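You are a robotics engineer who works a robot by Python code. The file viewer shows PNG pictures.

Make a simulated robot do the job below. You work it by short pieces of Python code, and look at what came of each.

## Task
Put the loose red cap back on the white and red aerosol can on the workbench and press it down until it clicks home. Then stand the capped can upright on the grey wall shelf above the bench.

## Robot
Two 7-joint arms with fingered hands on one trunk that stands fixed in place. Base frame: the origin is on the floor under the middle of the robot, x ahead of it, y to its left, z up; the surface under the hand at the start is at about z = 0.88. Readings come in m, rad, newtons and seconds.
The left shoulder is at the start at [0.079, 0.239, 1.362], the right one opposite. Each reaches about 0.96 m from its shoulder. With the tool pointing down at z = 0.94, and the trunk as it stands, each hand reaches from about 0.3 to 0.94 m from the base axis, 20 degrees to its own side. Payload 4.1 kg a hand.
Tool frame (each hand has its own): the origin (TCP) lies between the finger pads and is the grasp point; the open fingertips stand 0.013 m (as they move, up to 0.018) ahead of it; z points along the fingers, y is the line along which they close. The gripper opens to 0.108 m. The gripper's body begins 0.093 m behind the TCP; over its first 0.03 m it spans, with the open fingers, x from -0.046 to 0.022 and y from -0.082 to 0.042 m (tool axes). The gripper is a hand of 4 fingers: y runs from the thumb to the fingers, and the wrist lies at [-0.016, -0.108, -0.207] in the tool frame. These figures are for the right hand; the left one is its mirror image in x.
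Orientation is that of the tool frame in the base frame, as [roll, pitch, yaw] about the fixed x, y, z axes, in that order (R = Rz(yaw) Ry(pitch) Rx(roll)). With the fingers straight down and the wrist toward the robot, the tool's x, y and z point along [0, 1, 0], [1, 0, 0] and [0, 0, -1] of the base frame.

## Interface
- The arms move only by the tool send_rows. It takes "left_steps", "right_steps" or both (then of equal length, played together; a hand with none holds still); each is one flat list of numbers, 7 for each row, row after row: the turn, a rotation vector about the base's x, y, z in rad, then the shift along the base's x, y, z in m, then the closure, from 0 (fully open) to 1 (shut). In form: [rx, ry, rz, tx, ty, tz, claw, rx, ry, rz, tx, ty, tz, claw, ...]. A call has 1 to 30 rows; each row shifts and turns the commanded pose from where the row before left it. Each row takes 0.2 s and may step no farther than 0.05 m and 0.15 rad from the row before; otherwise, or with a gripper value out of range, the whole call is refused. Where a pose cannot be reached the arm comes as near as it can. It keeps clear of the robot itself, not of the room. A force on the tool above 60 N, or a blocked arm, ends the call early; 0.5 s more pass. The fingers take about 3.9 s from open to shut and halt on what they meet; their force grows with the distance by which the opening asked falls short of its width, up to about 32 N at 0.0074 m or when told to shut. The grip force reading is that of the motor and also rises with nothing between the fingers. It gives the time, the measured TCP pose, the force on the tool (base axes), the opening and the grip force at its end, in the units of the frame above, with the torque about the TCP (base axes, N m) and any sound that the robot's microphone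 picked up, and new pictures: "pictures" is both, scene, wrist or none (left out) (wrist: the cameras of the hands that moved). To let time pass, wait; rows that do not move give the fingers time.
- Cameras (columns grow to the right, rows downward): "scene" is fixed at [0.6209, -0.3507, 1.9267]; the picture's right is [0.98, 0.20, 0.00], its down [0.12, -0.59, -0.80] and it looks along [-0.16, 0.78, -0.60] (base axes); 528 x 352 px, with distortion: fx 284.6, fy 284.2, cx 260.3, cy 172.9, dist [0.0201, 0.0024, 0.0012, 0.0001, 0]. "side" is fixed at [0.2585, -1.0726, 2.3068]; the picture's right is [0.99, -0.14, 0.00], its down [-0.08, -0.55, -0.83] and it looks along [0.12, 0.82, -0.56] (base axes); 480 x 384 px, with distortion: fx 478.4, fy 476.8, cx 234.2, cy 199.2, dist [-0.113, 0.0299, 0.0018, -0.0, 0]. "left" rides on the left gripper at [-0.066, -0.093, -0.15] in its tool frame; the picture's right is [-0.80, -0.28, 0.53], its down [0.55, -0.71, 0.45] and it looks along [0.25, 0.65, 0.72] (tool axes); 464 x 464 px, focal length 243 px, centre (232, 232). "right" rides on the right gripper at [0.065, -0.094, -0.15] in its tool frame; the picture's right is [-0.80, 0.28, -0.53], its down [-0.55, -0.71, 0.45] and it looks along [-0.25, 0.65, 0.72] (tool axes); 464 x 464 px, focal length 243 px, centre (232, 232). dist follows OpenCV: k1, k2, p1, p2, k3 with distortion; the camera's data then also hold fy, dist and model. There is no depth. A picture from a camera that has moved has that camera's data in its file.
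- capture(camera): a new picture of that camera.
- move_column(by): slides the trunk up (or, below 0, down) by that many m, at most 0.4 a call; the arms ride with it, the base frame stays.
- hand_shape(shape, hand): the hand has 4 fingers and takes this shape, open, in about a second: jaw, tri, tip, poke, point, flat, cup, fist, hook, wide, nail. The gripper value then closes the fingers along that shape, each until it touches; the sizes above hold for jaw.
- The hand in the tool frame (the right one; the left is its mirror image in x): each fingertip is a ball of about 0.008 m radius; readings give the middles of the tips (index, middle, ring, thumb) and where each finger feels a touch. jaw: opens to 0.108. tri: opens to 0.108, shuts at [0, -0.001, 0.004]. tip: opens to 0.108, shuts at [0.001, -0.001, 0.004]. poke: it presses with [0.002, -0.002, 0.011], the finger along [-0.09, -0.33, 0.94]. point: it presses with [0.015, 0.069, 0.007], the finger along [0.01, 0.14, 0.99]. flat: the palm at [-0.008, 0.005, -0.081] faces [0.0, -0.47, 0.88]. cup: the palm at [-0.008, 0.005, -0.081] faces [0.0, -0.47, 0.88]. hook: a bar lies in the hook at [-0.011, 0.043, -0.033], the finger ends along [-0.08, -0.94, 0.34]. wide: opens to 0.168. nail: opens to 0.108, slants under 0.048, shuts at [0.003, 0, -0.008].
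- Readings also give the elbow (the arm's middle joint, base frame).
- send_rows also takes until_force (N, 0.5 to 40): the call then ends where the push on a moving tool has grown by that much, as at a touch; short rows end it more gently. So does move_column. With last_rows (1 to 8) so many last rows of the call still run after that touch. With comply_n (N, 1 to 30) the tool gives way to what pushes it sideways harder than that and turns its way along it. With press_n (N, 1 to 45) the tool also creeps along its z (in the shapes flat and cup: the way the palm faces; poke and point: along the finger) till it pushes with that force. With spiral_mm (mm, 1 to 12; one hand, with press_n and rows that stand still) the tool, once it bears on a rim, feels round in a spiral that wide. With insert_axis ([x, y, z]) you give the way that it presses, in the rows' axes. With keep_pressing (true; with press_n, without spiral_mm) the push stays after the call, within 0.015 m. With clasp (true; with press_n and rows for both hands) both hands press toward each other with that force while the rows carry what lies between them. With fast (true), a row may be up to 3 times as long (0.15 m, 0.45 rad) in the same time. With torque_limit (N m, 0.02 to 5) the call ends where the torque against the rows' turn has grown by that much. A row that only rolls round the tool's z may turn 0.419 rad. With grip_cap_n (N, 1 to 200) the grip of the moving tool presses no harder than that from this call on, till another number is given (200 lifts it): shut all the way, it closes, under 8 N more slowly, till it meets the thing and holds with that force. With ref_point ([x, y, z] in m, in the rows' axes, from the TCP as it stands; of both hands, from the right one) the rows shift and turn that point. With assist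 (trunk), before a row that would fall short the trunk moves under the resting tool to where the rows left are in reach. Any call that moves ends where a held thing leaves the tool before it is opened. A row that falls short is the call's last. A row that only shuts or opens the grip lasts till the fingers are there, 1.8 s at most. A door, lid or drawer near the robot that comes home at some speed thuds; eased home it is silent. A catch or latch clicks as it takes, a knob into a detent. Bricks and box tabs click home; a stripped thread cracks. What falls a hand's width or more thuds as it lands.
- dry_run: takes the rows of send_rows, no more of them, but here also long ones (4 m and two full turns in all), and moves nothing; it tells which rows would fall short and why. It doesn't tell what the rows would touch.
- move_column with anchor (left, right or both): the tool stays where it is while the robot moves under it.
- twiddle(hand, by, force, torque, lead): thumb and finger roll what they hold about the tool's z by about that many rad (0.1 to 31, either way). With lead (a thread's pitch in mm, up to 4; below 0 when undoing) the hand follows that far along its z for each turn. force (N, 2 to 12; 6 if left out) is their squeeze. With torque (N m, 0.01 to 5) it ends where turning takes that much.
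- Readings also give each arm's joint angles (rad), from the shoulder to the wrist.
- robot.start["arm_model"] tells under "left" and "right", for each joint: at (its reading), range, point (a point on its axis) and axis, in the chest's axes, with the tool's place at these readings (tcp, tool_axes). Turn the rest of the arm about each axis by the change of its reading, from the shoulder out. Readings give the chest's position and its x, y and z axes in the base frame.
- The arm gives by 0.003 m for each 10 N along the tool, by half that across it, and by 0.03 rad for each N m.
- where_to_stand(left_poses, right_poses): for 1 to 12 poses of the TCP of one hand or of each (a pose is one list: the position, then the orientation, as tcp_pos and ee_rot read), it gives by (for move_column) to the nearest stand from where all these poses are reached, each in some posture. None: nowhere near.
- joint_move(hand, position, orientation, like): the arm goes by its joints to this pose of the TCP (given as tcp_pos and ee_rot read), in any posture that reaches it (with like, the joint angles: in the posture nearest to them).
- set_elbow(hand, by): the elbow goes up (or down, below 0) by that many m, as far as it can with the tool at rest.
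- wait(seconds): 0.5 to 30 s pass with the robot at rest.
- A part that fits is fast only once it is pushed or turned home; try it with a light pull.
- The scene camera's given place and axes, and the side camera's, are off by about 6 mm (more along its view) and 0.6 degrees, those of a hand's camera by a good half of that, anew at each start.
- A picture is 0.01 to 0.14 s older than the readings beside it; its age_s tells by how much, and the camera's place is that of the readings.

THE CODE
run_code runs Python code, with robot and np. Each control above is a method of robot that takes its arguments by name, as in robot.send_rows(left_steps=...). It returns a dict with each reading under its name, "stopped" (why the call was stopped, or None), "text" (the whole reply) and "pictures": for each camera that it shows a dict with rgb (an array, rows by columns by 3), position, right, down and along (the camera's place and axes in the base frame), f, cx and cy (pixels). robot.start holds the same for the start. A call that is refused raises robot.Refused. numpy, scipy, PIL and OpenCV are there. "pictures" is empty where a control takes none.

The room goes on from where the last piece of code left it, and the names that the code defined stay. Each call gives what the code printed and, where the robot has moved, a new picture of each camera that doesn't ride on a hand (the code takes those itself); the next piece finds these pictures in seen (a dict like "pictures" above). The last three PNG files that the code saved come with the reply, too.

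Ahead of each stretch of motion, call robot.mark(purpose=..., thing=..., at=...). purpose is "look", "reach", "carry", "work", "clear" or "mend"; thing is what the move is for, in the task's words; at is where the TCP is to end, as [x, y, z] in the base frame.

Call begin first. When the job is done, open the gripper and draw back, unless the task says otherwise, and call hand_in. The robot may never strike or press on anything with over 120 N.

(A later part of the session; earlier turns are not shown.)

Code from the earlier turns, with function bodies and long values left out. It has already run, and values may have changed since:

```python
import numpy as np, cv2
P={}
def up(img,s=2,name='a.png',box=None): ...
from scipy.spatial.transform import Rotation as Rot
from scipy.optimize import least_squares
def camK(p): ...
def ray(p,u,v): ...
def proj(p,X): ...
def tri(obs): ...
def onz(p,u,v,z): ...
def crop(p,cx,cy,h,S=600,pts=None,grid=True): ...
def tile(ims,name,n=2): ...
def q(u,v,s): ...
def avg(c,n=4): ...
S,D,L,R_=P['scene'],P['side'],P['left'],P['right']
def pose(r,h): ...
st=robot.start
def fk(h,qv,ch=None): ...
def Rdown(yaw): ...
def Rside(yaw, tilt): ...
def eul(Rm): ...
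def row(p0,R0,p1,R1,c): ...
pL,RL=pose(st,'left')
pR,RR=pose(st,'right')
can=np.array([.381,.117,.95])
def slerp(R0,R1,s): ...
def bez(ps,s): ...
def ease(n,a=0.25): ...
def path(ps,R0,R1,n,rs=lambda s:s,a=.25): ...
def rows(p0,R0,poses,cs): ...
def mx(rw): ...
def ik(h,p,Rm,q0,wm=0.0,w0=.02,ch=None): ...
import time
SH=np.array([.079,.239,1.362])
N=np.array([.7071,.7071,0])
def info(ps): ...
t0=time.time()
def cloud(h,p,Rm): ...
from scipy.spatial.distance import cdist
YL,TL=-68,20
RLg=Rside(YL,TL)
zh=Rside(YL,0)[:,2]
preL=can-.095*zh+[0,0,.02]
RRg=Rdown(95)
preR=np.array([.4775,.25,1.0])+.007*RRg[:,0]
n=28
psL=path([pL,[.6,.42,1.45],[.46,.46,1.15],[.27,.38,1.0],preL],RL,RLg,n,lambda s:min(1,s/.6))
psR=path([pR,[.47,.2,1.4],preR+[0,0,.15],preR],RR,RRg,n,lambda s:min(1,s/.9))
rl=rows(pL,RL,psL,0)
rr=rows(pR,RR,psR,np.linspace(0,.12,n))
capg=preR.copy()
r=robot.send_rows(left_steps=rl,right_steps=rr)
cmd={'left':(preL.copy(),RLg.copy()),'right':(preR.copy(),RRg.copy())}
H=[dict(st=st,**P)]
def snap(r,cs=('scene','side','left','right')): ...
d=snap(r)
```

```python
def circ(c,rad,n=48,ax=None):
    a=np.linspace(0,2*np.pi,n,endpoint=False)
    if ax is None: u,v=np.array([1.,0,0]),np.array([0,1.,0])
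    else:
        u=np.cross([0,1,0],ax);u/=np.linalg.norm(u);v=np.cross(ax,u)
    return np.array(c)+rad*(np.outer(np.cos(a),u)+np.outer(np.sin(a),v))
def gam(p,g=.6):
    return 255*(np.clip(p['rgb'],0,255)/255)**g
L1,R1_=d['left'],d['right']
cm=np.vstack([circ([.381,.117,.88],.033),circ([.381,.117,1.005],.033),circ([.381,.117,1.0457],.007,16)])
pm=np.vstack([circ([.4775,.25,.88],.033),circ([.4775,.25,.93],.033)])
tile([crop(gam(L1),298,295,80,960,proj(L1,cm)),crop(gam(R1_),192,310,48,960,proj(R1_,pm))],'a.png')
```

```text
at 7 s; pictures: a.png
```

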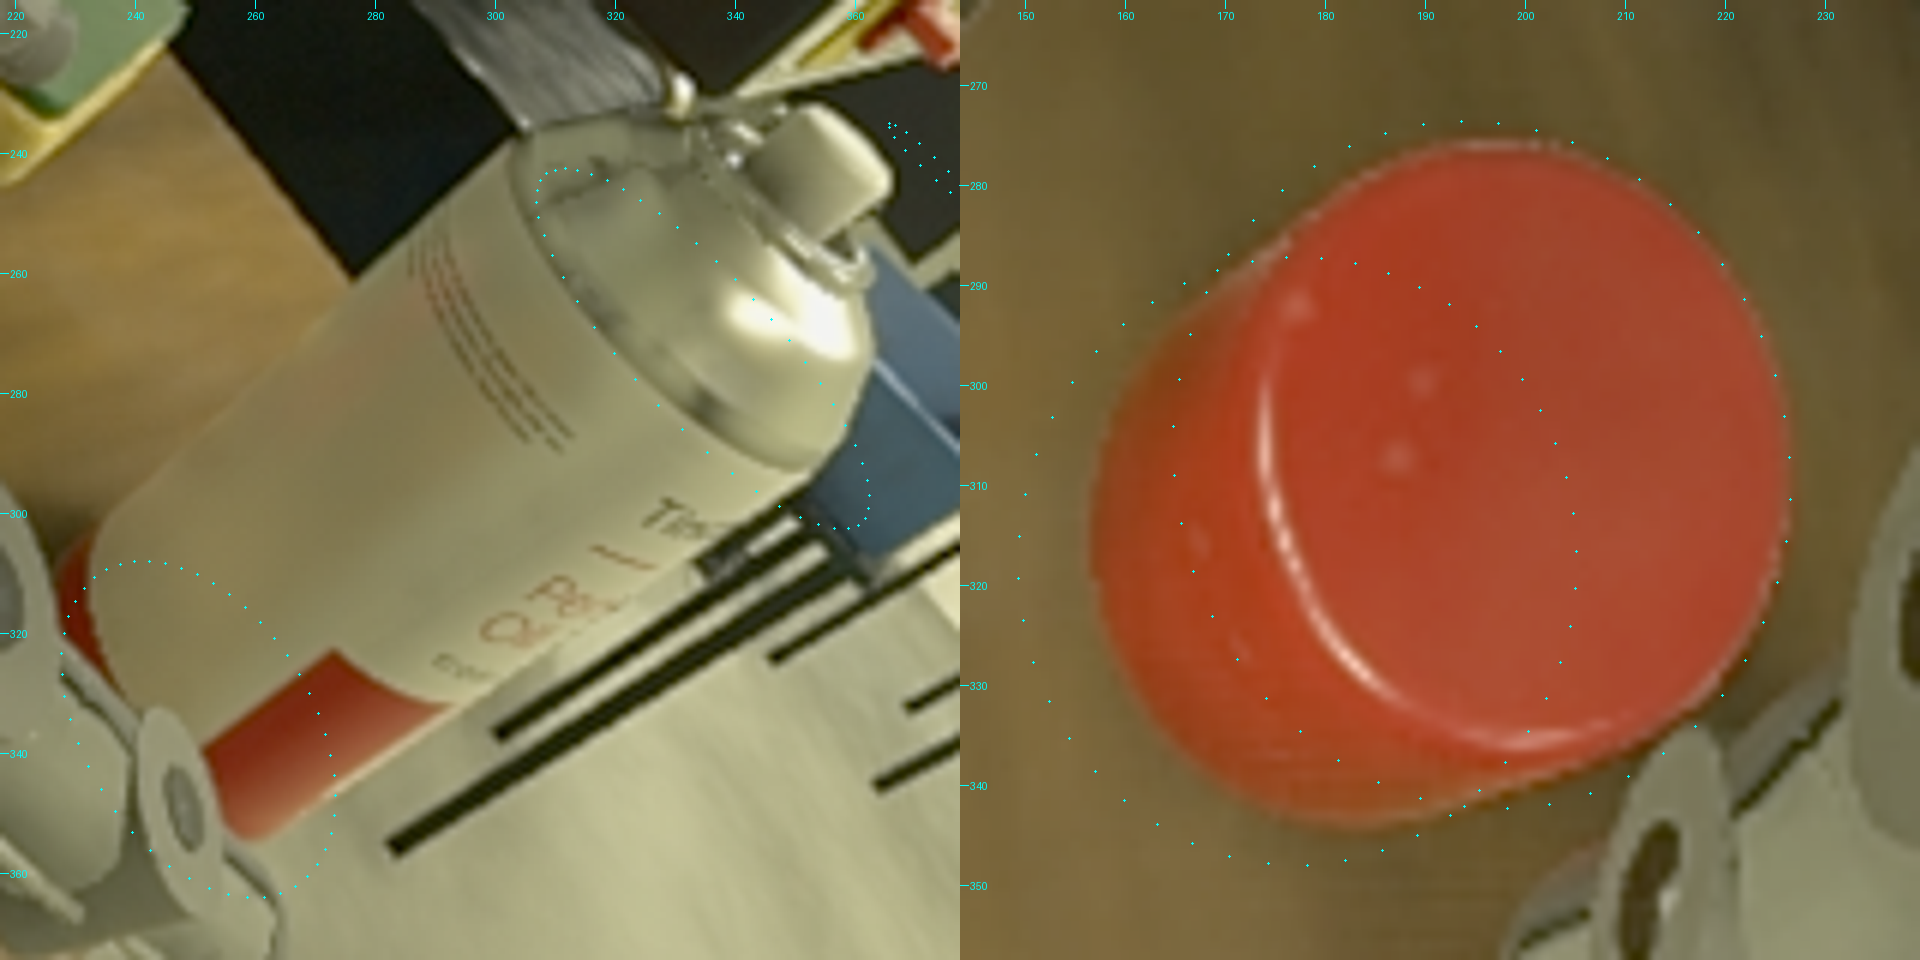

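```python
from scipy.ndimage import map_coordinates, label
def redcontour(p,seed,up_=4):
    im=p['rgb'].astype(np.float32);s=im[...,0]-1.6*im[...,1]
    s=cv2.resize(s,None,fx=up_,fy=up_,interpolation=cv2.INTER_CUBIC)
    g=cv2.resize(im,None,fx=up_,fy=up_,interpolation=cv2.INTER_CUBIC)
    m=(g[...,0]>2.3*g[...,1])&(g[...,0]>35)
    lab,_=label(m);k=lab[int(seed[1]*up_),int(seed[0]*up_)]
    cs,_=cv2.findContours((lab==k).astype(np.uint8),cv2.RETR_EXTERNAL,cv2.CHAIN_APPROX_NONE)
    c=max(cs,key=len)[:,0].astype(float);return (c+.5)/up_-.5
def sub(c,n):return c[np.linspace(0,len(c),n,endpoint=False).astype(int)]
def corr(p,e):
    Rc=np.stack([p['right'],p['down'],p['along']],1);R2=Rc@Rot.from_rotvec(e[3:]).as_matrix()
    o=dict(p);o['position']=p['position']+Rc@e[:3];o['right'],o['down'],o['along']=R2.T;return o
def pj(p,X):
    X=np.atleast_2d(X)-p['position'];z=X@p['along'];x=X@p['right']/z;y=X@p['down']/z
    if 'dist' in p:
        k1,k2,p1,p2,k3=p['dist'];r2=x*x+y*y;f=1+k1*r2+k2*r2*r2
        x,y=x*f+2*p1*x*y+p2*(r2+2*x*x),y*f+p1*(r2+2*y*y)+2*p2*x*y
    return np.stack([p['f']*x+p['cx']-.5,p.get('fy',p['f'])*y+p['cy']-.5],1)
from scipy.spatial import ConvexHull
def hulld(uv,pts):
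    eq=ConvexHull(uv).equations;return (np.array(pts)@eq[:,:2].T+eq[:,2]).max(1)
def cq(cx,cy,h,S_,pts,ox=0,oy=0):
    s=S_/(2*h);return np.array([((x-ox)/s-.5+round(cx-h),(y-oy)/s-.5+round(cy-h)) for x,y in pts])
capobs=[(S,sub(redcontour(S,(252,284)),10)),(D,sub(redcontour(D,(241,301)),10)),(L,sub(redcontour(L,(389,295)),10)),(R_,sub(redcontour(R_,(35,329)),10)),(R1_,sub(redcontour(R1_,(200,305)),30))]
canside=cq(298,295,80,960,[(500,147),(430,210),(358,277),(200,426),(130,491),(790,491),(700,551),(560,640),(450,710),(300,808)])
canring=cq(298,295,80,960,[(512,170),(530,228),(565,290),(610,345),(660,397),(710,437),(760,466),(800,472)])
noz=cq(298,295,80,960,[(851,143)])[0]
pts_obs=[
 [(S,*q(1062,530,3)),(D,*q(953,531,3)),(L,261.3,161.3),(R_,96.8,125.2)],
 [(S,*q(1197,460,3)),(D,*q(1028,461,3)),(R_,76.8,49)],
 [(S,*q(1078,358,3)),(D,*q(930,392,3)),(L,*q(377,338,2))],
 [(S,*q(1006,253,3)),(D,*q(850,316,3))],
 [(D,*q(765,1090,3)),(R_,*q(1169-928,739,2))],
 [(S,*q(818,872,3)),(D,*q(876,779,3)),(R_,*q(1334-928,607,2))],
 [(S,*q(925,801,3)),(D,*q(925,724,3)),(R_,*q(1304-928,513,2))],
 # green tray far front corner
 [(S,*cq(230,262,90,800,[(393,185)])[0]),(D,*cq(220,290,90,800,[(1037,233)],800)[0]),(L,*q(645,834,2)),(R1_,*q(1312-928,175,2))],
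 # yellow bin corners
 [(S,*cq(230,262,90,800,[(581,160)])[0]),(D,*cq(220,290,90,800,[(1233,151)],800)[0]),(L,*q(567,705,2)),(R1_,*q(1491-928,279,2))],
 [(S,*cq(230,262,90,800,[(485,63)])[0]),(D,*cq(220,290,90,800,[(1089,89)],800)[0]),(L,*q(522,827,2)),(R1_,*q(1441-928,146,2))],
]
for o in pts_obs:print(tri(o))
tile([crop(gam(L1),205,228,30,700,pj(L1,pose(r,'left')[0]+np.array(r['left_fingertips'])@pose(r,'left')[1].T)),
crop(gam(R1_),255,232,30,700,pj(R1_,pose(r,'right')[0]+np.array(r['right_fingertips'])@pose(r,'right')[1].T)),
crop(gam(L1),212,150,60,700,pj(L1,pose(r,'right')[0]+np.array(r['right_fingertips'])@pose(r,'right')[1].T)),
crop(gam(R1_),165,290,70,700,np.vstack([capobs[-1][1],pj(R1_,pose(r,'left')[0]+np.array(r['left_fingertips'])@pose(r,'left')[1].T)]))],'a.png')
```

```text
(array([0.761, 0.339, 1.427]), [0.0076, 0.0054, 0.0058, 0.0007])
(array([0.904, 0.483, 1.432]), [0.0058, 0.0056, 0.0025])
(array([0.763, 0.483, 1.539]), [0.0073, 0.0059, 0.0038])
(array([0.672, 0.529, 1.624]), [0.0021, 0.0021])
(array([ 0.485, -0.011,  0.873]), [0.0024, 0.0024])
(array([ 0.585, -0.017,  1.362]), [0.0058, 0.0024, 0.0047])
(array([0.655, 0.054, 1.367]), [0.0061, 0.0022, 0.005])
(array([0.268, 0.616, 0.901]), [0.0113, 0.0015, 0.0057, 0.006])
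(array([0.471, 0.647, 0.945]), [0.0078, 0.013, 0.0054, 0.0136])
(array([0.335, 0.791, 0.947]), [0.0123, 0.0033, 0.0039, 0.0081])
at 7 s; pictures: a.png
```

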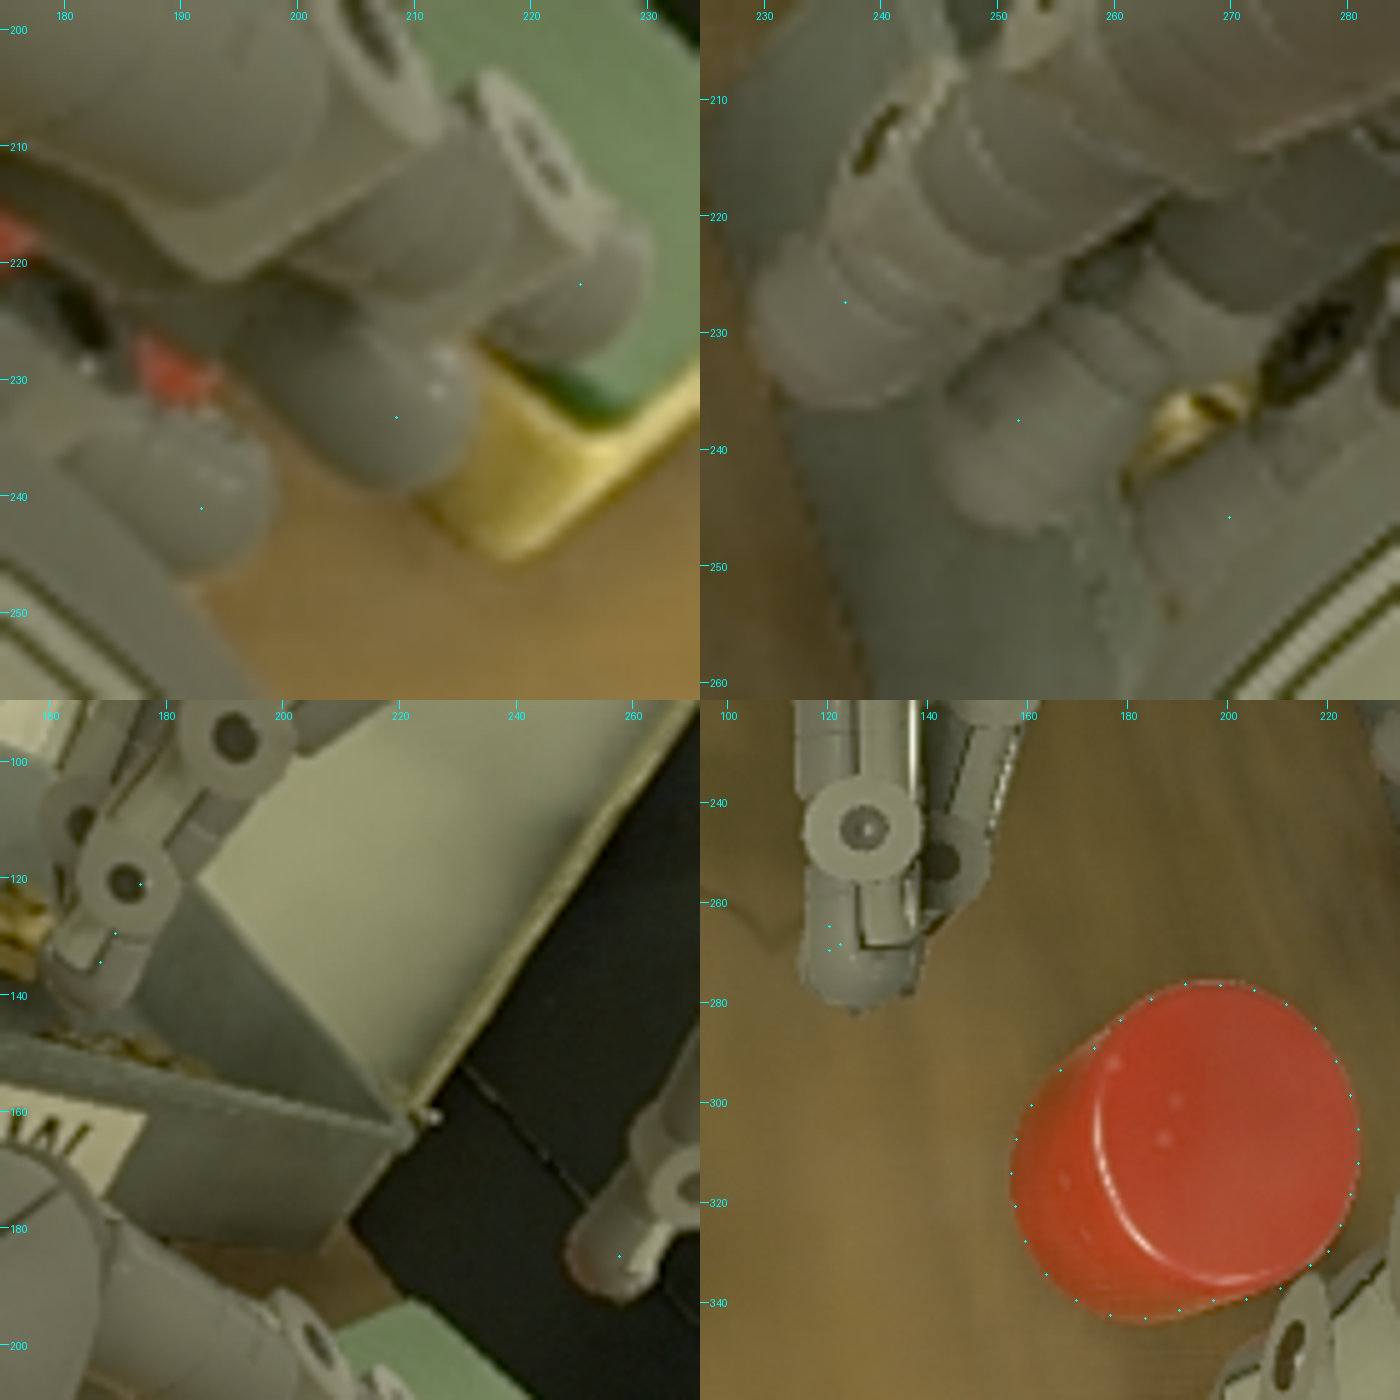

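```python
c=robot.capture(camera='left');print(c['text'])
def toolpose(p,h):
    # tool pose implied by a hand picture's camera data
    p0=H[0][h];t0,R0=pose(st,h)
    C0=np.stack([p0['right'],p0['down'],p0['along']],1);C=np.stack([p['right'],p['down'],p['along']],1)
    Rm=Rot.from_matrix(C@C0.T).as_matrix();return p['position']+Rm@(t0-p0['position']),Rm@R0
for h in('left','right'):
    t0,R0=pose(st,h);p0=H[0][h]
    print(h,(R0.T@(p0['position']-t0)).round(4).tolist(),(R0.T@np.stack([p0['right'],p0['down'],p0['along']],1)).T.round(4).tolist())
    t0,R0=pose(c,h) if h+'_tcp_pos' in c else pose(r,h);p0=d[h]
    print(h,(R0.T@(p0['position']-t0)).round(4).tolist(),(R0.T@np.stack([p0['right'],p0['down'],p0['along']],1)).T.round(4).tolist())
    print(toolpose(d[h],h)[0].round(4).tolist(),cmd[h][0].round(4).tolist())
```

```text
taken
left [-0.067, -0.0936, -0.1491] [[-0.7976, -0.2826, 0.5329], [0.5488, -0.7065, 0.4468], [0.2501, 0.6489, 0.7186]]
left [-0.0639, -0.0923, -0.1493] [[-0.7985, -0.2835, 0.5311], [0.5496, -0.7033, 0.4509], [0.2456, 0.6518, 0.7174]]
[0.3455, 0.2045, 0.968] [0.3454, 0.2051, 0.97]
right [0.0656, -0.093, -0.1507] [[-0.7971, 0.2847, -0.5326], [-0.5508, -0.7044, 0.4477], [-0.2477, 0.6503, 0.7183]]
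right [0.0652, -0.0932, -0.151] [[-0.797, 0.2843, -0.5328], [-0.5503, -0.7055, 0.4466], [-0.2489, 0.6492, 0.7187]]
[0.471, 0.2477, 1.002] [0.4705, 0.2494, 1.0]
at 7 s; pictures: none, as the robot has not moved
```

```python
COFF={'left':np.array([-.0660,-.0933,-.1498]),'right':np.array([.0652,-.0936,-.1503])}
CR={'left':Rot.from_matrix(np.array([[-0.7976,-0.2836,0.5329],[0.5495,-0.7055,0.4472],[0.249,0.6495,0.7186]]).T).as_matrix(),
    'right':Rot.from_matrix(np.array([[-0.7972,0.2842,-0.5327],[-0.5502,-0.7052,0.4472],[-0.2485,0.6497,0.7185]]).T).as_matrix()}
def toolpose(p,h):
    C=Rot.from_matrix(np.stack([p['right'],p['down'],p['along']],1)).as_matrix();Rm=C@CR[h].T
    return p['position']-Rm@COFF[h],Rm
def tipsw(dd,h):
    p,Rm=toolpose(dd[h],h);return p+np.array(dd['st'][h+'_fingertips'])@Rm.T
tl,tr=tipsw(H[1],'left'),tipsw(H[1],'right');tr0=tipsw(H[0],'right')
a=cq(205,228,30,700,[(562,277),(390,405),(190,492)]);b=cq(255,232,30,700,[(843,316),(1025,440)],700)
e1=cq(212,150,60,700,[(90,968),(612,1256)],0,700);e2=cq(165,290,70,700,[(857,955)],700,700)
known=[(L1,tl[i],a[i],1.2) for i in range(3)]+[(R1_,tr[i],b[i],1.2) for i in range(2)]+[(L1,tr[0],e1[0],1.5),(L1,tr[3],e1[1],1.5),(R1_,tl[0],e2[0],2.)]
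known+=[(S,tr0[3],cq(230,110,60,800,[(171,637)])[0],1.),(D,tr0[3],cq(255,145,40,800,[(987,600)],800)[0],1.)]
CN=['scene','side','left','right'];SIG=np.array([[.005,.005,.008,.008,.008,.008]]*2+[[.0025,.0025,.004,.005,.005,.005]]*2)
def capmodel(c,z0,hh,r0,r1,ax=None):
    ax=np.array([0,0,1.]) if ax is None else ax;b=np.array([c[0],c[1],z0]);f=.003
    return np.vstack([circ(b,r0,64,ax),circ(b+ax*(hh-f),r1,64,ax),circ(b+ax*(hh-.3*f),r1-.3*f,64,ax),circ(b+ax*hh,r1-f,64,ax)])
def base_res(x):
    E=x[:24].reshape(4,6);C=lambda p:corr(p,E[CN.index(p['name'])])
    zb,cx_,cy_,ch,cr0,cr1,kx,ky,kr,kh,kn=x[24:35];res=[(E/SIG).ravel(),[(zb-.88)/.004,(cr0-cr1)/.002]]
    for p,X,uv,s in known:res.append((pj(C(p),X)[0]-uv)/s)
    M=capmodel((cx_,cy_),zb,ch,cr0,cr1)
    for p,uv in capobs:res.append((hulld(pj(C(p),M),uv)+.3)/.8)
    res.append(hulld(pj(C(L1),np.vstack([circ([kx,ky,zb-.02],kr,90),circ([kx,ky,kh+.02],kr,90)])),canside)/.7)
    res.append(hulld(pj(C(L1),circ([kx,ky,kh],kr,90)),canring)/.8)
    for p,uv in[(S,(214.8,294.7)),(D,(220.9,307.3)),(R_,(57.7,388.4)),(L1,noz)]:res.append((pj(C(p),[kx,ky,kn])[0]-uv)/.6)
    for p,uv in[(S,[(218,327.8)]),(D,[(221,343.3)])]:res.append(hulld(pj(C(p),circ([kx,ky,zb],kr)),uv)/.8)
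    res.append(hulld(pj(C(R1_),np.vstack([circ([kx,ky,zb],kr,90),circ([kx,ky,kh],kr,90)])),[q(1016-928,770,2),q(975-928,702,2),q(975-928,875,2)])/2)
    for i,o in enumerate(pts_obs):
        for p,u,v in o:res.append((pj(C(p),x[35+3*i:38+3*i])[0]-(u,v))/1.)
    return np.concatenate(res)
x0=np.r_[np.zeros(24),.88,.4775,.25,.05,.03,.03,.385,.12,.03,1.005,1.04,np.concatenate([tri(o)[0] for o in pts_obs])]
sol=least_squares(base_res,x0,loss='soft_l1',x_scale=.003);X=sol.x
np.set_printoptions(precision=4)
sd=np.sqrt(np.diag(np.linalg.inv(sol.jac.T@sol.jac)))
print(X[:24].reshape(4,6));print(X[24:35]);print(sd[24:35]);print(X[35:].reshape(-1,3));print(sol.fun.round(1))
```

```text
[[ 0.0046 -0.0014 -0.0008  0.0006  0.0056 -0.0047]
 [ 0.0015 -0.0008 -0.0008  0.0012 -0.0021 -0.0034]
 [ 0.0014  0.0001 -0.0019 -0.0028 -0.0049  0.0028]
 [ 0.0003 -0.0009 -0.0034  0.0027 -0.0005  0.0001]]
[0.8783 0.4818 0.2551 0.047  0.0314 0.0322 0.3855 0.1217 0.0326 1.0053 1.0402]
[0.0027 0.0008 0.0012 0.002  0.0006 0.0004 0.0009 0.001  0.0004 0.001  0.0011]
[[ 0.7659  0.3434  1.4249]
 [ 0.9121  0.4926  1.4306]
 [ 0.7677  0.4882  1.5375]
 [ 0.6845  0.5793  1.6065]
 [ 0.4843 -0.0106  0.8746]
 [ 0.589  -0.0159  1.3615]
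 [ 0.6597  0.0559  1.3659]
 [ 0.2703  0.6234  0.8985]
 [ 0.473   0.6583  0.929 ]
 [ 0.337   0.8002  0.941 ]]
[ 0.9 -0.3 -0.1  0.1  0.7 -0.6  0.3 -0.2 -0.1  0.1 -0.3 -0.4  0.6  0.  -0.5 -0.6 -1.   0.6  0.1 -0.4 -0.8  0.5 -0.1  0.  -0.4 -0.4 -0.1 -0.2 -0.7  0.1 -0.
  0.3  0.4  0.1 -0.4 -0.5  1.3 -1.   0.8 -0.8  0.3  0.  -0.2  0.2  0.4  0.8  0.3 -0.1  0.3  0.3  0.5  0.3 -0.2  0.2  0.3  0.1  0.4 -0.   0.3 -0.1  0.3  0.3
  0.3 -0.3  0.2  0.3  1.5 -0.1  1.1  0.  -0.2  0.3  0.6 -0.5  1.6 -1.2  0.   0.5 -0.2 -0.1  0.1  0.4  0.3 -2.   0.1  0.7  0.2 -0.5 -0.1 -1.   0.3  0.2  0.3
  0.2 -0.2  0.  -0.2 -0.2 -0.1 -0.3 -0.7 -1.1  0.6  0.5  0.1  0.9 -0.1 -0.7 -0.3 -0.2 -0.4 -0.2  0.5  0.4 -0.  -0.6  0.2  0.6  0.5  0.  -0.   0.8  0.7 -0.4
 -1.2 -1.8 -1.6 -0.8  0.   0.1  0.5  0.5  0.5 -0.3  0.2 -0.7  0.  -0.2 -0.6 -0.8 -0.4 -0.3 -0.4 -0.6 -0.2  0.2 -0.1  0.2  0.  -0.2 -0.6  0.1  0.5  0.3  0.1
  0.2 -0.1  0.1 -0.6 -0.1  0.4  0.3 -0.2 -0.3  0.1  0.1  0.  -0.   0.1  0.  -0.1 -1.4  0.1  0.3 -0.6  0.   0.1  0.4 -0.4 -0.2  0.3  0.2 -0.3  0.6 -0.1 -0.1
  0.7 -0.2 -0.2  0.4 -0.8 -0.1 -0.1 -0.4  0.1 -1.6  2.1 -0.7  3.9 -2.3 -0.2  0.5 -0.1 -0.1  0.5 -0.   0.3 -0.7 -0.5 -0.3 -0.3]
at 7 s; pictures: none, as the robot has not moved
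```

```python
def go(L=None,R=None,cl=None,cr=None,**kw):
    a={}
    if L is not None:a['left_steps']=rows(*cmd['left'],L,cl)
    if R is not None:a['right_steps']=rows(*cmd['right'],R,cr)
    r=robot.send_rows(**a,**kw)
    if L is not None:cmd['left']=(np.array(L[-1][0]),L[-1][1])
    if R is not None:cmd['right']=(np.array(R[-1][0]),R[-1][1])
    print(r['text']);print('STOPPED:',r['stopped']);return r
can=np.array([.3855,.1217,.954]);capg=np.array([.4818,.2551,.9125])+.007*RRg[:,0]
n=9
pl=path([cmd['left'][0],can-.04*zh,can],RLg,RLg,n,a=.4);pr=path([cmd['right'][0],capg+[0,0,.05],capg],RRg,RRg,n,a=.4)
print(robot.dry_run(left_steps=rows(*cmd['left'],pl,0),right_steps=rows(*cmd['right'],pr,.12))['text'].split('\n')[0])
robot.mark(purpose="reach",thing="red cap (right hand) and aerosol can (left hand)",at=[float(x) for x in capg])
r=go(pl,pr,np.linspace(0,.16,n),.16)
d=snap(r)
up(np.hstack([gam(d['left'],.75),gam(d['right'],.75)]),2,'lr.png')
```

```text
every row is in reach
time: 9.2
left_tcp_pos: [0.3849, 0.1206, 0.9544]
left_ee_rot: [-3.125, 1.221, 1.974]
left_wrist_force: [-0.5, 0.2, -0.6]
left_moment: [-0.02, -0.01, 0.0]
left_grip_width: 0.0966
left_grasp_force: 0.1
left_shape: jaw
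left_fingertips: [[-0.0082, 0.0527, 0.006], [0.0103, 0.0527, 0.005], [0.0262, 0.0544, -0.0002], [0.0058, -0.0517, 0.0028]]
left_joint angles: [-0.606, 0.192, -0.346, 2.328, 0.607, -0.499, 0.74]
left_elbow: [-0.1342, 0.2856, 1.0369]
right_tcp_pos: [0.4742, 0.253, 0.9132]
right_ee_rot: [-3.139, -0.005, -3.056]
right_wrist_force: [0.4, 0.2, 0.1]
right_moment: [0.0, 0.04, -0.01]
right_grip_width: 0.0913
right_grasp_force: 0.1
right_shape: jaw
right_fingertips: [[0.0091, 0.0528, 0.0041], [-0.0099, 0.0533, 0.004], [-0.0269, 0.0533, -0.0004], [-0.0061, -0.0536, 0.0036]]
right_joint angles: [1.314, 0.119, -1.702, 1.499, 1.21, -0.534, 0.115]
right_elbow: [0.4477, -0.1677, 1.2521]
left joints allow a turn about the tool's z of: [5.236, -0.349]
right joints allow a turn about the tool's z of: [1.745, 0.0]
trunk travel left (down, up): [-0.867, 0.073]
chest position: [0.0032, 0.0013, 1.36]
chest axes: [[1.0, 0.0, -0.0023], [0.0, 1.0, -0.0013], [0.0023, 0.0013, 1.0]]
STOPPED: None
at 9 s; pictures: scene, side, lr.png
```

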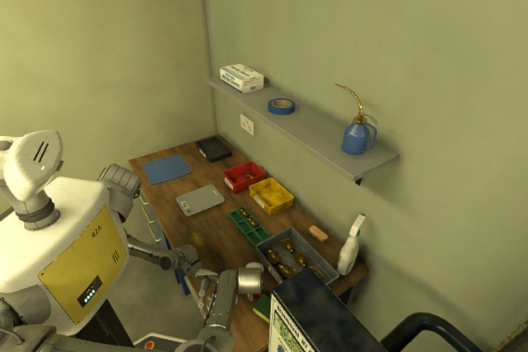

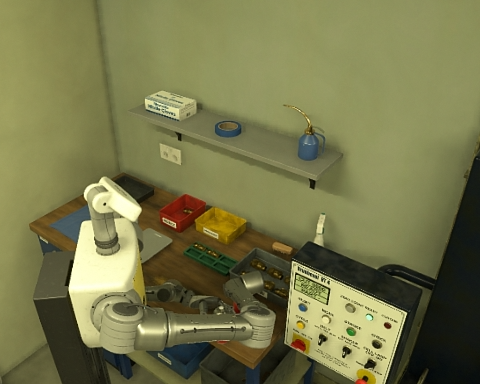

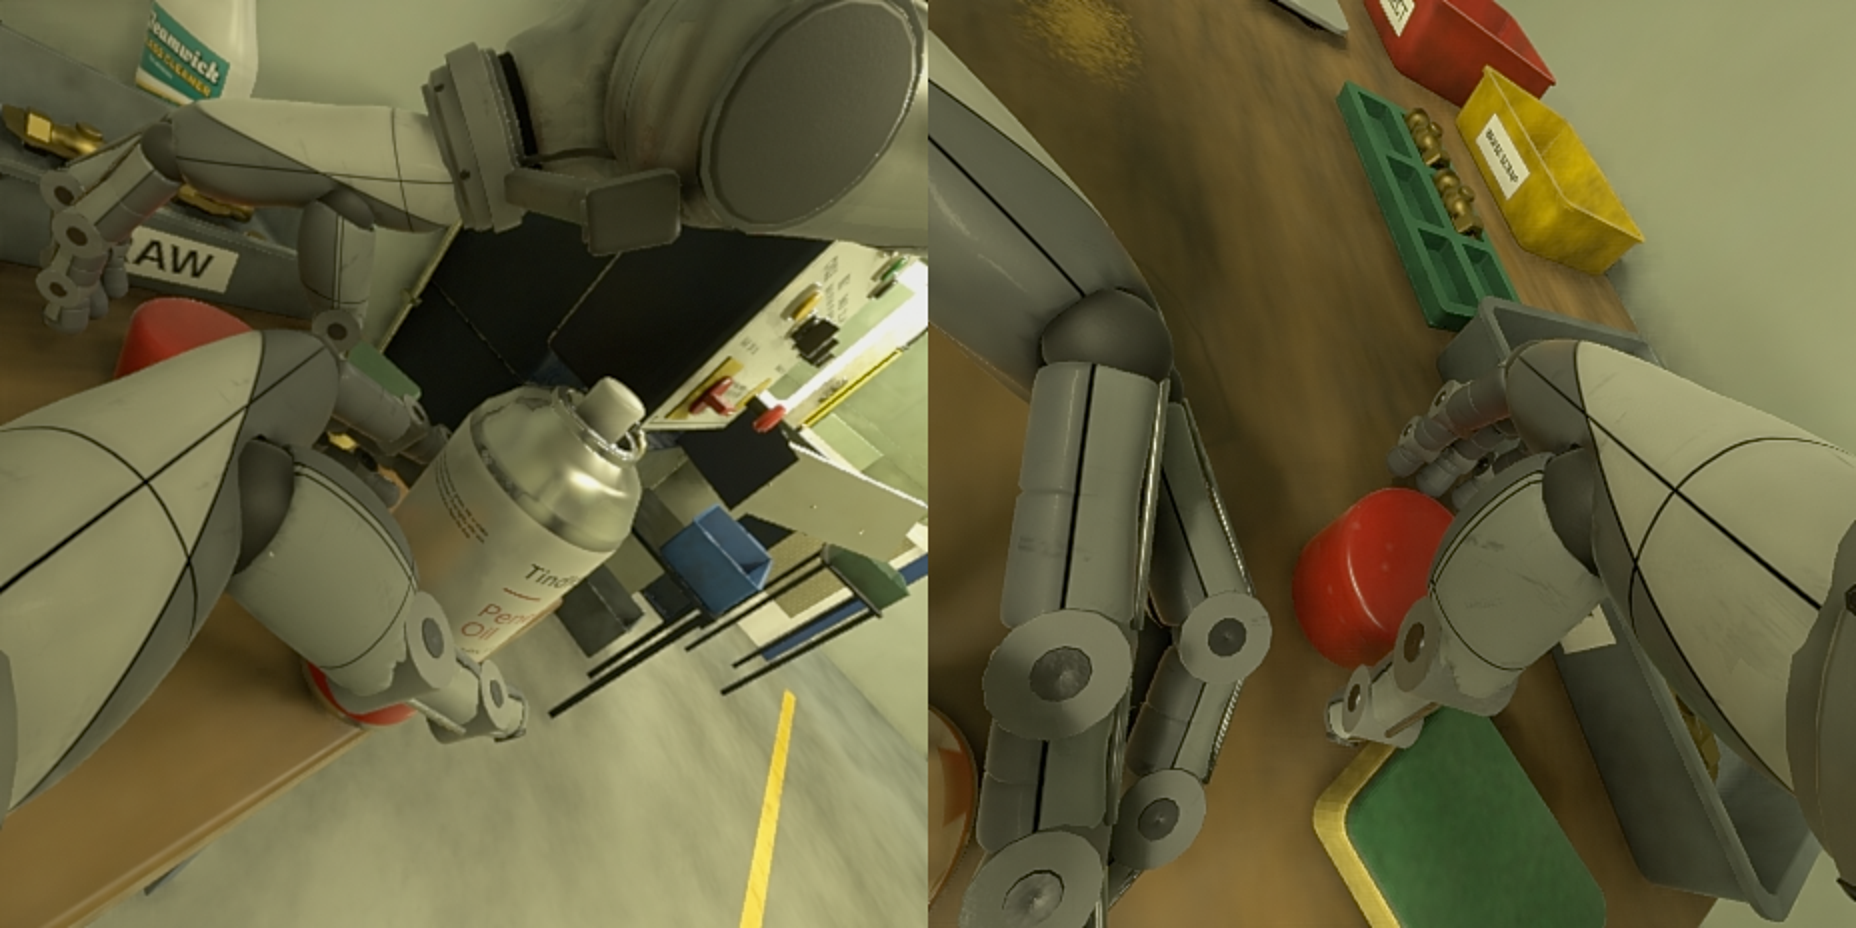

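```python
E=X[:24].reshape(4,6);C=lambda p:corr(p,E[CN.index(p['name'])])
zb,cx_,cy_,ch,cr0,cr1,kx,ky,kr,kh,kn=X[24:35]
L2,R2_=d['left'],d['right']
def hullpts(uv):return uv[ConvexHull(uv).vertices]
cm=np.vstack([circ([kx,ky,zb],kr),circ([kx,ky,kh],kr),circ([kx,ky,kn],.007,16)]);pm=capmodel((cx_,cy_),zb,ch,cr0,cr1)
tile([crop(gam(L2),240,275,96,960,pj(C(L2),cm)),crop(gam(R2_),228,288,48,960,hullpts(pj(C(R2_),pm))),crop(gam(L2),90,170,48,960,hullpts(pj(C(L2),pm))),crop(gam(L2),280,232,48,960,pj(C(L2),cm))],'a.png')
print(toolpose(L2,'left')[0],toolpose(R2_,'right')[0],cmd['left'][0],cmd['right'][0])
```

```text
[0.3829 0.1198 0.9538] [0.473  0.2523 0.9137] [0.3855 0.1217 0.954 ] [0.4748 0.2545 0.9125]
at 9 s; pictures: a.png
```

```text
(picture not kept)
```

```python
r=go([cmd['left']]*2,[cmd['right']]*2,1.0,1.0,grip_cap_n=20)
d=snap(r)
L3,R3=d['left'],d['right']
tile([crop(gam(L3),240,275,96,900,pj(C(L3),cm)),crop(gam(R3),228,288,80,900,hullpts(pj(C(R3),pm))),crop(gam(L3),90,150,80,900,hullpts(pj(C(L3),pm))),crop(gam(R3),232,232,232,900)],'a.png')
```

```text
time: 11.5
left_tcp_pos: [0.3854, 0.1203, 0.9545]
left_ee_rot: [-3.13, 1.221, 1.969]
left_wrist_force: [1.0, 0.3, -0.5]
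left_mean force: [-0.05, 0.08, -0.12]
left_moment: [0.04, -0.03, -0.01]
left_grip_width: 0.0665
left_grasp_force: 20.2
left_shape: jaw
left_fingertips: [[-0.0078, 0.0429, 0.0065], [0.0099, 0.0419, 0.0035], [0.0271, 0.0416, -0.0003], [0.0032, -0.033, 0.0031]]
left_touch: [[-0.0085, 0.0367, 0.002], [0.0102, 0.0374, 0.0036], [0.0271, 0.037, 0.0019], [0.0031, -0.027, 0.0023]]
left_joint angles: [-0.604, 0.19, -0.347, 2.328, 0.607, -0.499, 0.738]
left_elbow: [-0.137, 0.2852, 1.0361]
right_tcp_pos: [0.4746, 0.253, 0.913]
right_ee_rot: [-3.139, -0.005, -3.056]
right_wrist_force: [-0.7, -0.2, 0.0]
right_mean force: [-0.01, -0.06, 0.19]
right_moment: [0.0, -0.04, 0.03]
right_grip_width: 0.0554
right_grasp_force: 19.7
right_shape: jaw
right_fingertips: [[0.0083, 0.0331, 0.0043], [-0.0088, 0.0371, 0.0036], [-0.0267, 0.0309, 0.0003], [-0.0038, -0.0388, 0.0027]]
right_touch: [[0.0065, 0.0295, 0.0038], [-0.01, 0.0319, 0.0041], [-0.0245, 0.0268, 0.0003], [-0.0032, -0.0343, 0.0036]]
right_joint angles: [1.314, 0.119, -1.702, 1.499, 1.208, -0.534, 0.115]
right_elbow: [0.4477, -0.1677, 1.2521]
left joints allow a turn about the tool's z of: [5.236, -0.349]
right joints allow a turn about the tool's z of: [1.745, 0.0]
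trunk travel left (down, up): [-0.867, 0.073]
chest position: [0.0033, 0.0013, 1.36]
chest axes: [[1.0, 0.0, -0.0024], [0.0, 1.0, -0.0013], [0.0024, 0.0013, 1.0]]
STOPPED: None
at 12 s; pictures: scene, side, a.png
```

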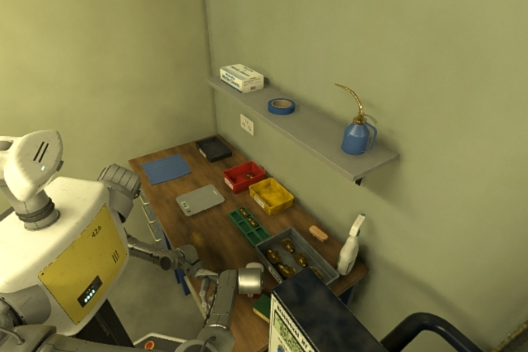

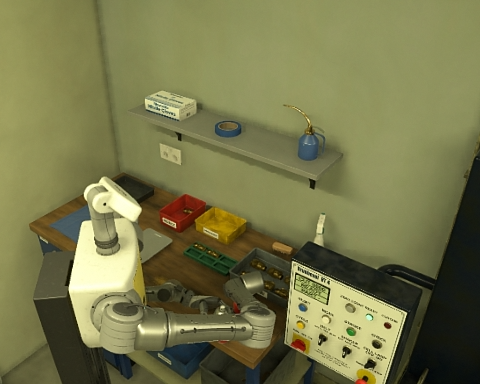

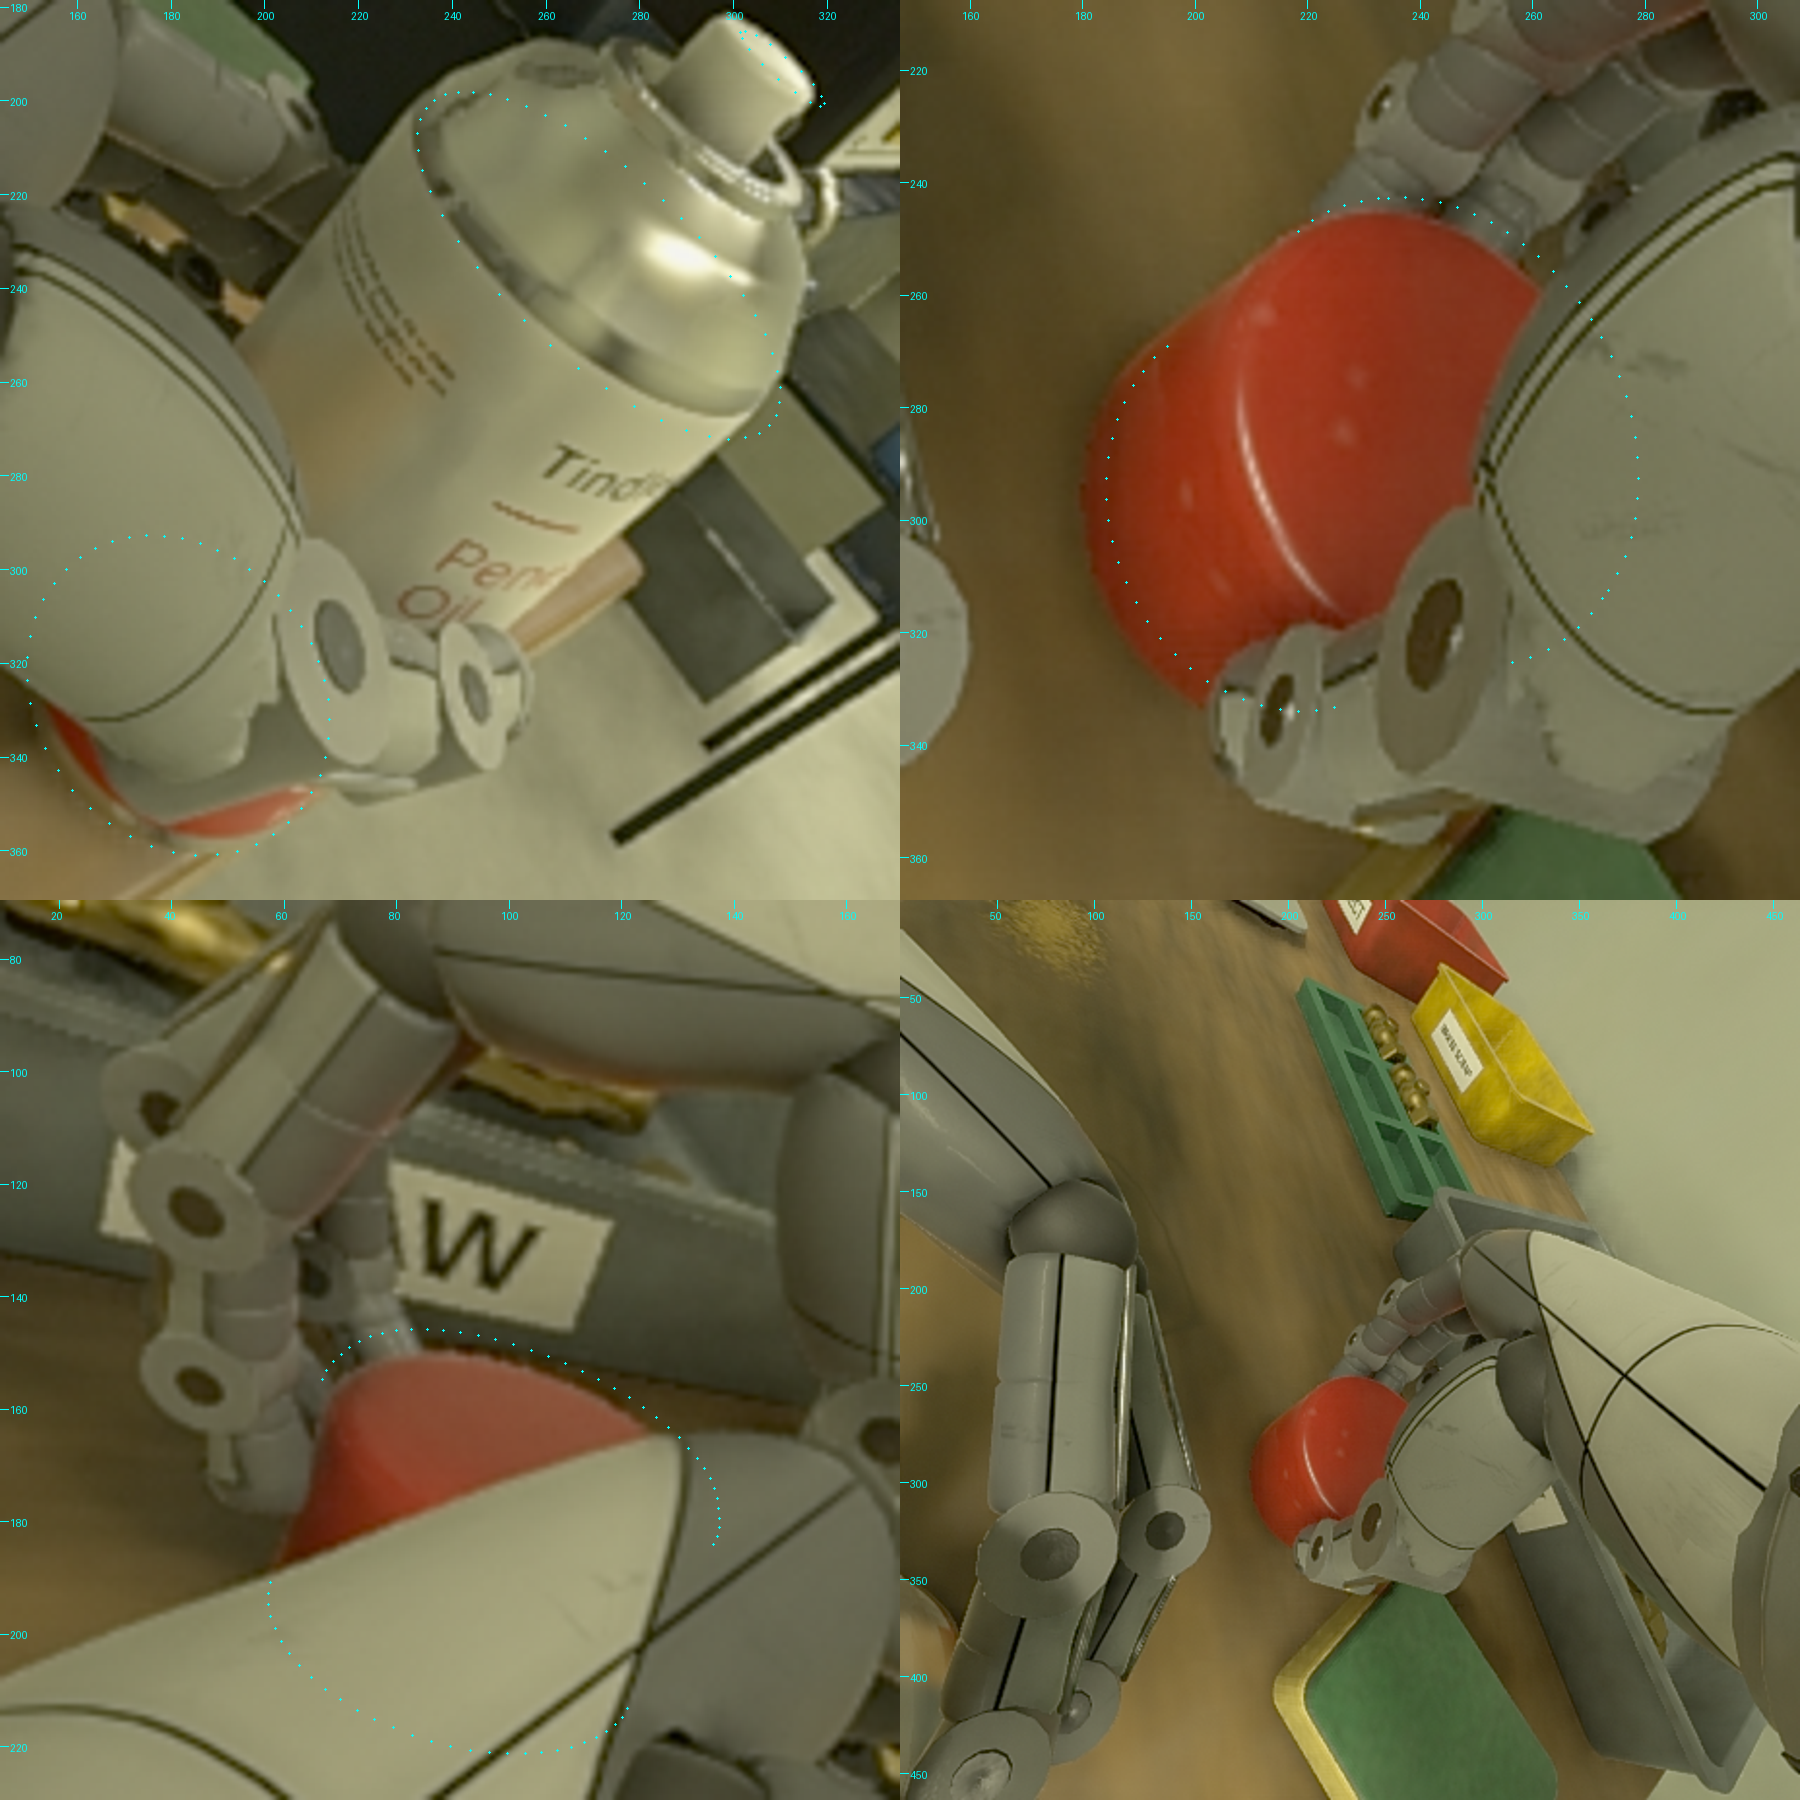

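```python
hov=np.array([.390,.122,1.086])+.0078*RRg[:,0]+.001*RRg[:,1]
p0=cmd['right'][0]
pr=path([p0,p0+[0,0,.15],p0+[0,0,.24],hov+[0.01,0.015,.03],hov],RRg,RRg,14,a=.3)
print(np.array([p for p,_ in pr]));print(mx(rows(*cmd['right'],pr,1)))
t=robot.dry_run(right_steps=rows(*cmd['right'],pr+[(hov-[0,0,.06],RRg)],1))['text'];print(t)
if t.startswith('every'):
    robot.mark(purpose="carry",thing="red cap onto the aerosol can",at=[float(hov[0]),float(hov[1]),1.04])
    r=go(None,pr,None,1.0)
    d=snap(r)
    up(np.hstack([gam(d['left'],.75),gam(d['right'],.75)]),2,'lr.png')
```

```text
[[0.4748 0.2545 0.9205]
 [0.4748 0.2545 0.9356]
 [0.4747 0.2543 0.9577]
 [0.4741 0.2534 0.9869]
 [0.4725 0.2513 1.0165]
 [0.4693 0.2467 1.0457]
 [0.4632 0.238  1.0733]
 [0.4526 0.223  1.0964]
 [0.4375 0.2015 1.1099]
 [0.4206 0.1775 1.113 ]
 [0.4041 0.1539 1.1082]
 [0.3923 0.137  1.1002]
 [0.3851 0.1267 1.092 ]
 [0.3821 0.1223 1.086 ]]
(np.float64(0.0), np.float64(0.03))
every row is in reach
right fingertips at the last pose, as now bent (base frame): [[0.369, 0.153, 1.023], [0.386, 0.159, 1.023], [0.405, 0.154, 1.027], [0.388, 0.082, 1.024]]
time: 14.9
left_tcp_pos: [0.3839, 0.1195, 0.9548]
left_ee_rot: [-3.13, 1.221, 1.969]
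left_wrist_force: [1.0, 0.8, 0.0]
left_moment: [0.03, -0.05, -0.04]
left_grip_width: 0.065
left_grasp_force: 19.9
left_shape: jaw
left_fingertips: [[-0.0092, 0.0426, 0.0072], [0.0099, 0.0419, 0.0035], [0.0271, 0.0416, -0.0003], [0.0031, -0.0338, 0.0028]]
left_touch: [[-0.0087, 0.0372, 0.0025], [0.0104, 0.0376, 0.0043], [0.0258, 0.0364, 0.0024], [0.0027, -0.0281, 0.0032]]
left_joint angles: [-0.604, 0.188, -0.346, 2.33, 0.606, -0.503, 0.74]
left_elbow: [-0.1342, 0.284, 1.0343]
right_tcp_pos: [0.3801, 0.1218, 1.0869]
right_ee_rot: [-3.14, -0.005, -3.056]
right_wrist_force: [-0.3, 0.8, -0.2]
right_moment: [-0.01, -0.01, -0.01]
right_grip_width: 0.0544
right_grasp_force: 20.0
right_shape: jaw
right_fingertips: [[0.0083, 0.0331, 0.0043], [-0.0108, 0.0372, 0.0036], [-0.0276, 0.0312, -0.0004], [-0.0038, -0.0388, 0.0027]]
right_touch: [[0.0061, 0.0282, 0.0032], [-0.0096, 0.0317, 0.0038], [-0.0236, 0.027, 0.0001], [-0.0027, -0.0345, 0.0039]]
right_joint angles: [1.429, 0.571, -1.555, 2.297, 1.011, -0.789, 0.529]
right_elbow: [0.4658, -0.3184, 1.3493]
right joints allow a turn about the tool's z of: [2.269, -3.665]
trunk travel left (down, up): [-0.867, 0.073]
chest position: [0.0038, -0.0006, 1.3592]
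chest axes: [[1.0, 0.0, -0.0023], [0.0, 1.0, -0.0006], [0.0023, 0.0006, 1.0]]
STOPPED: None
at 15 s; pictures: scene, side, lr.png
```

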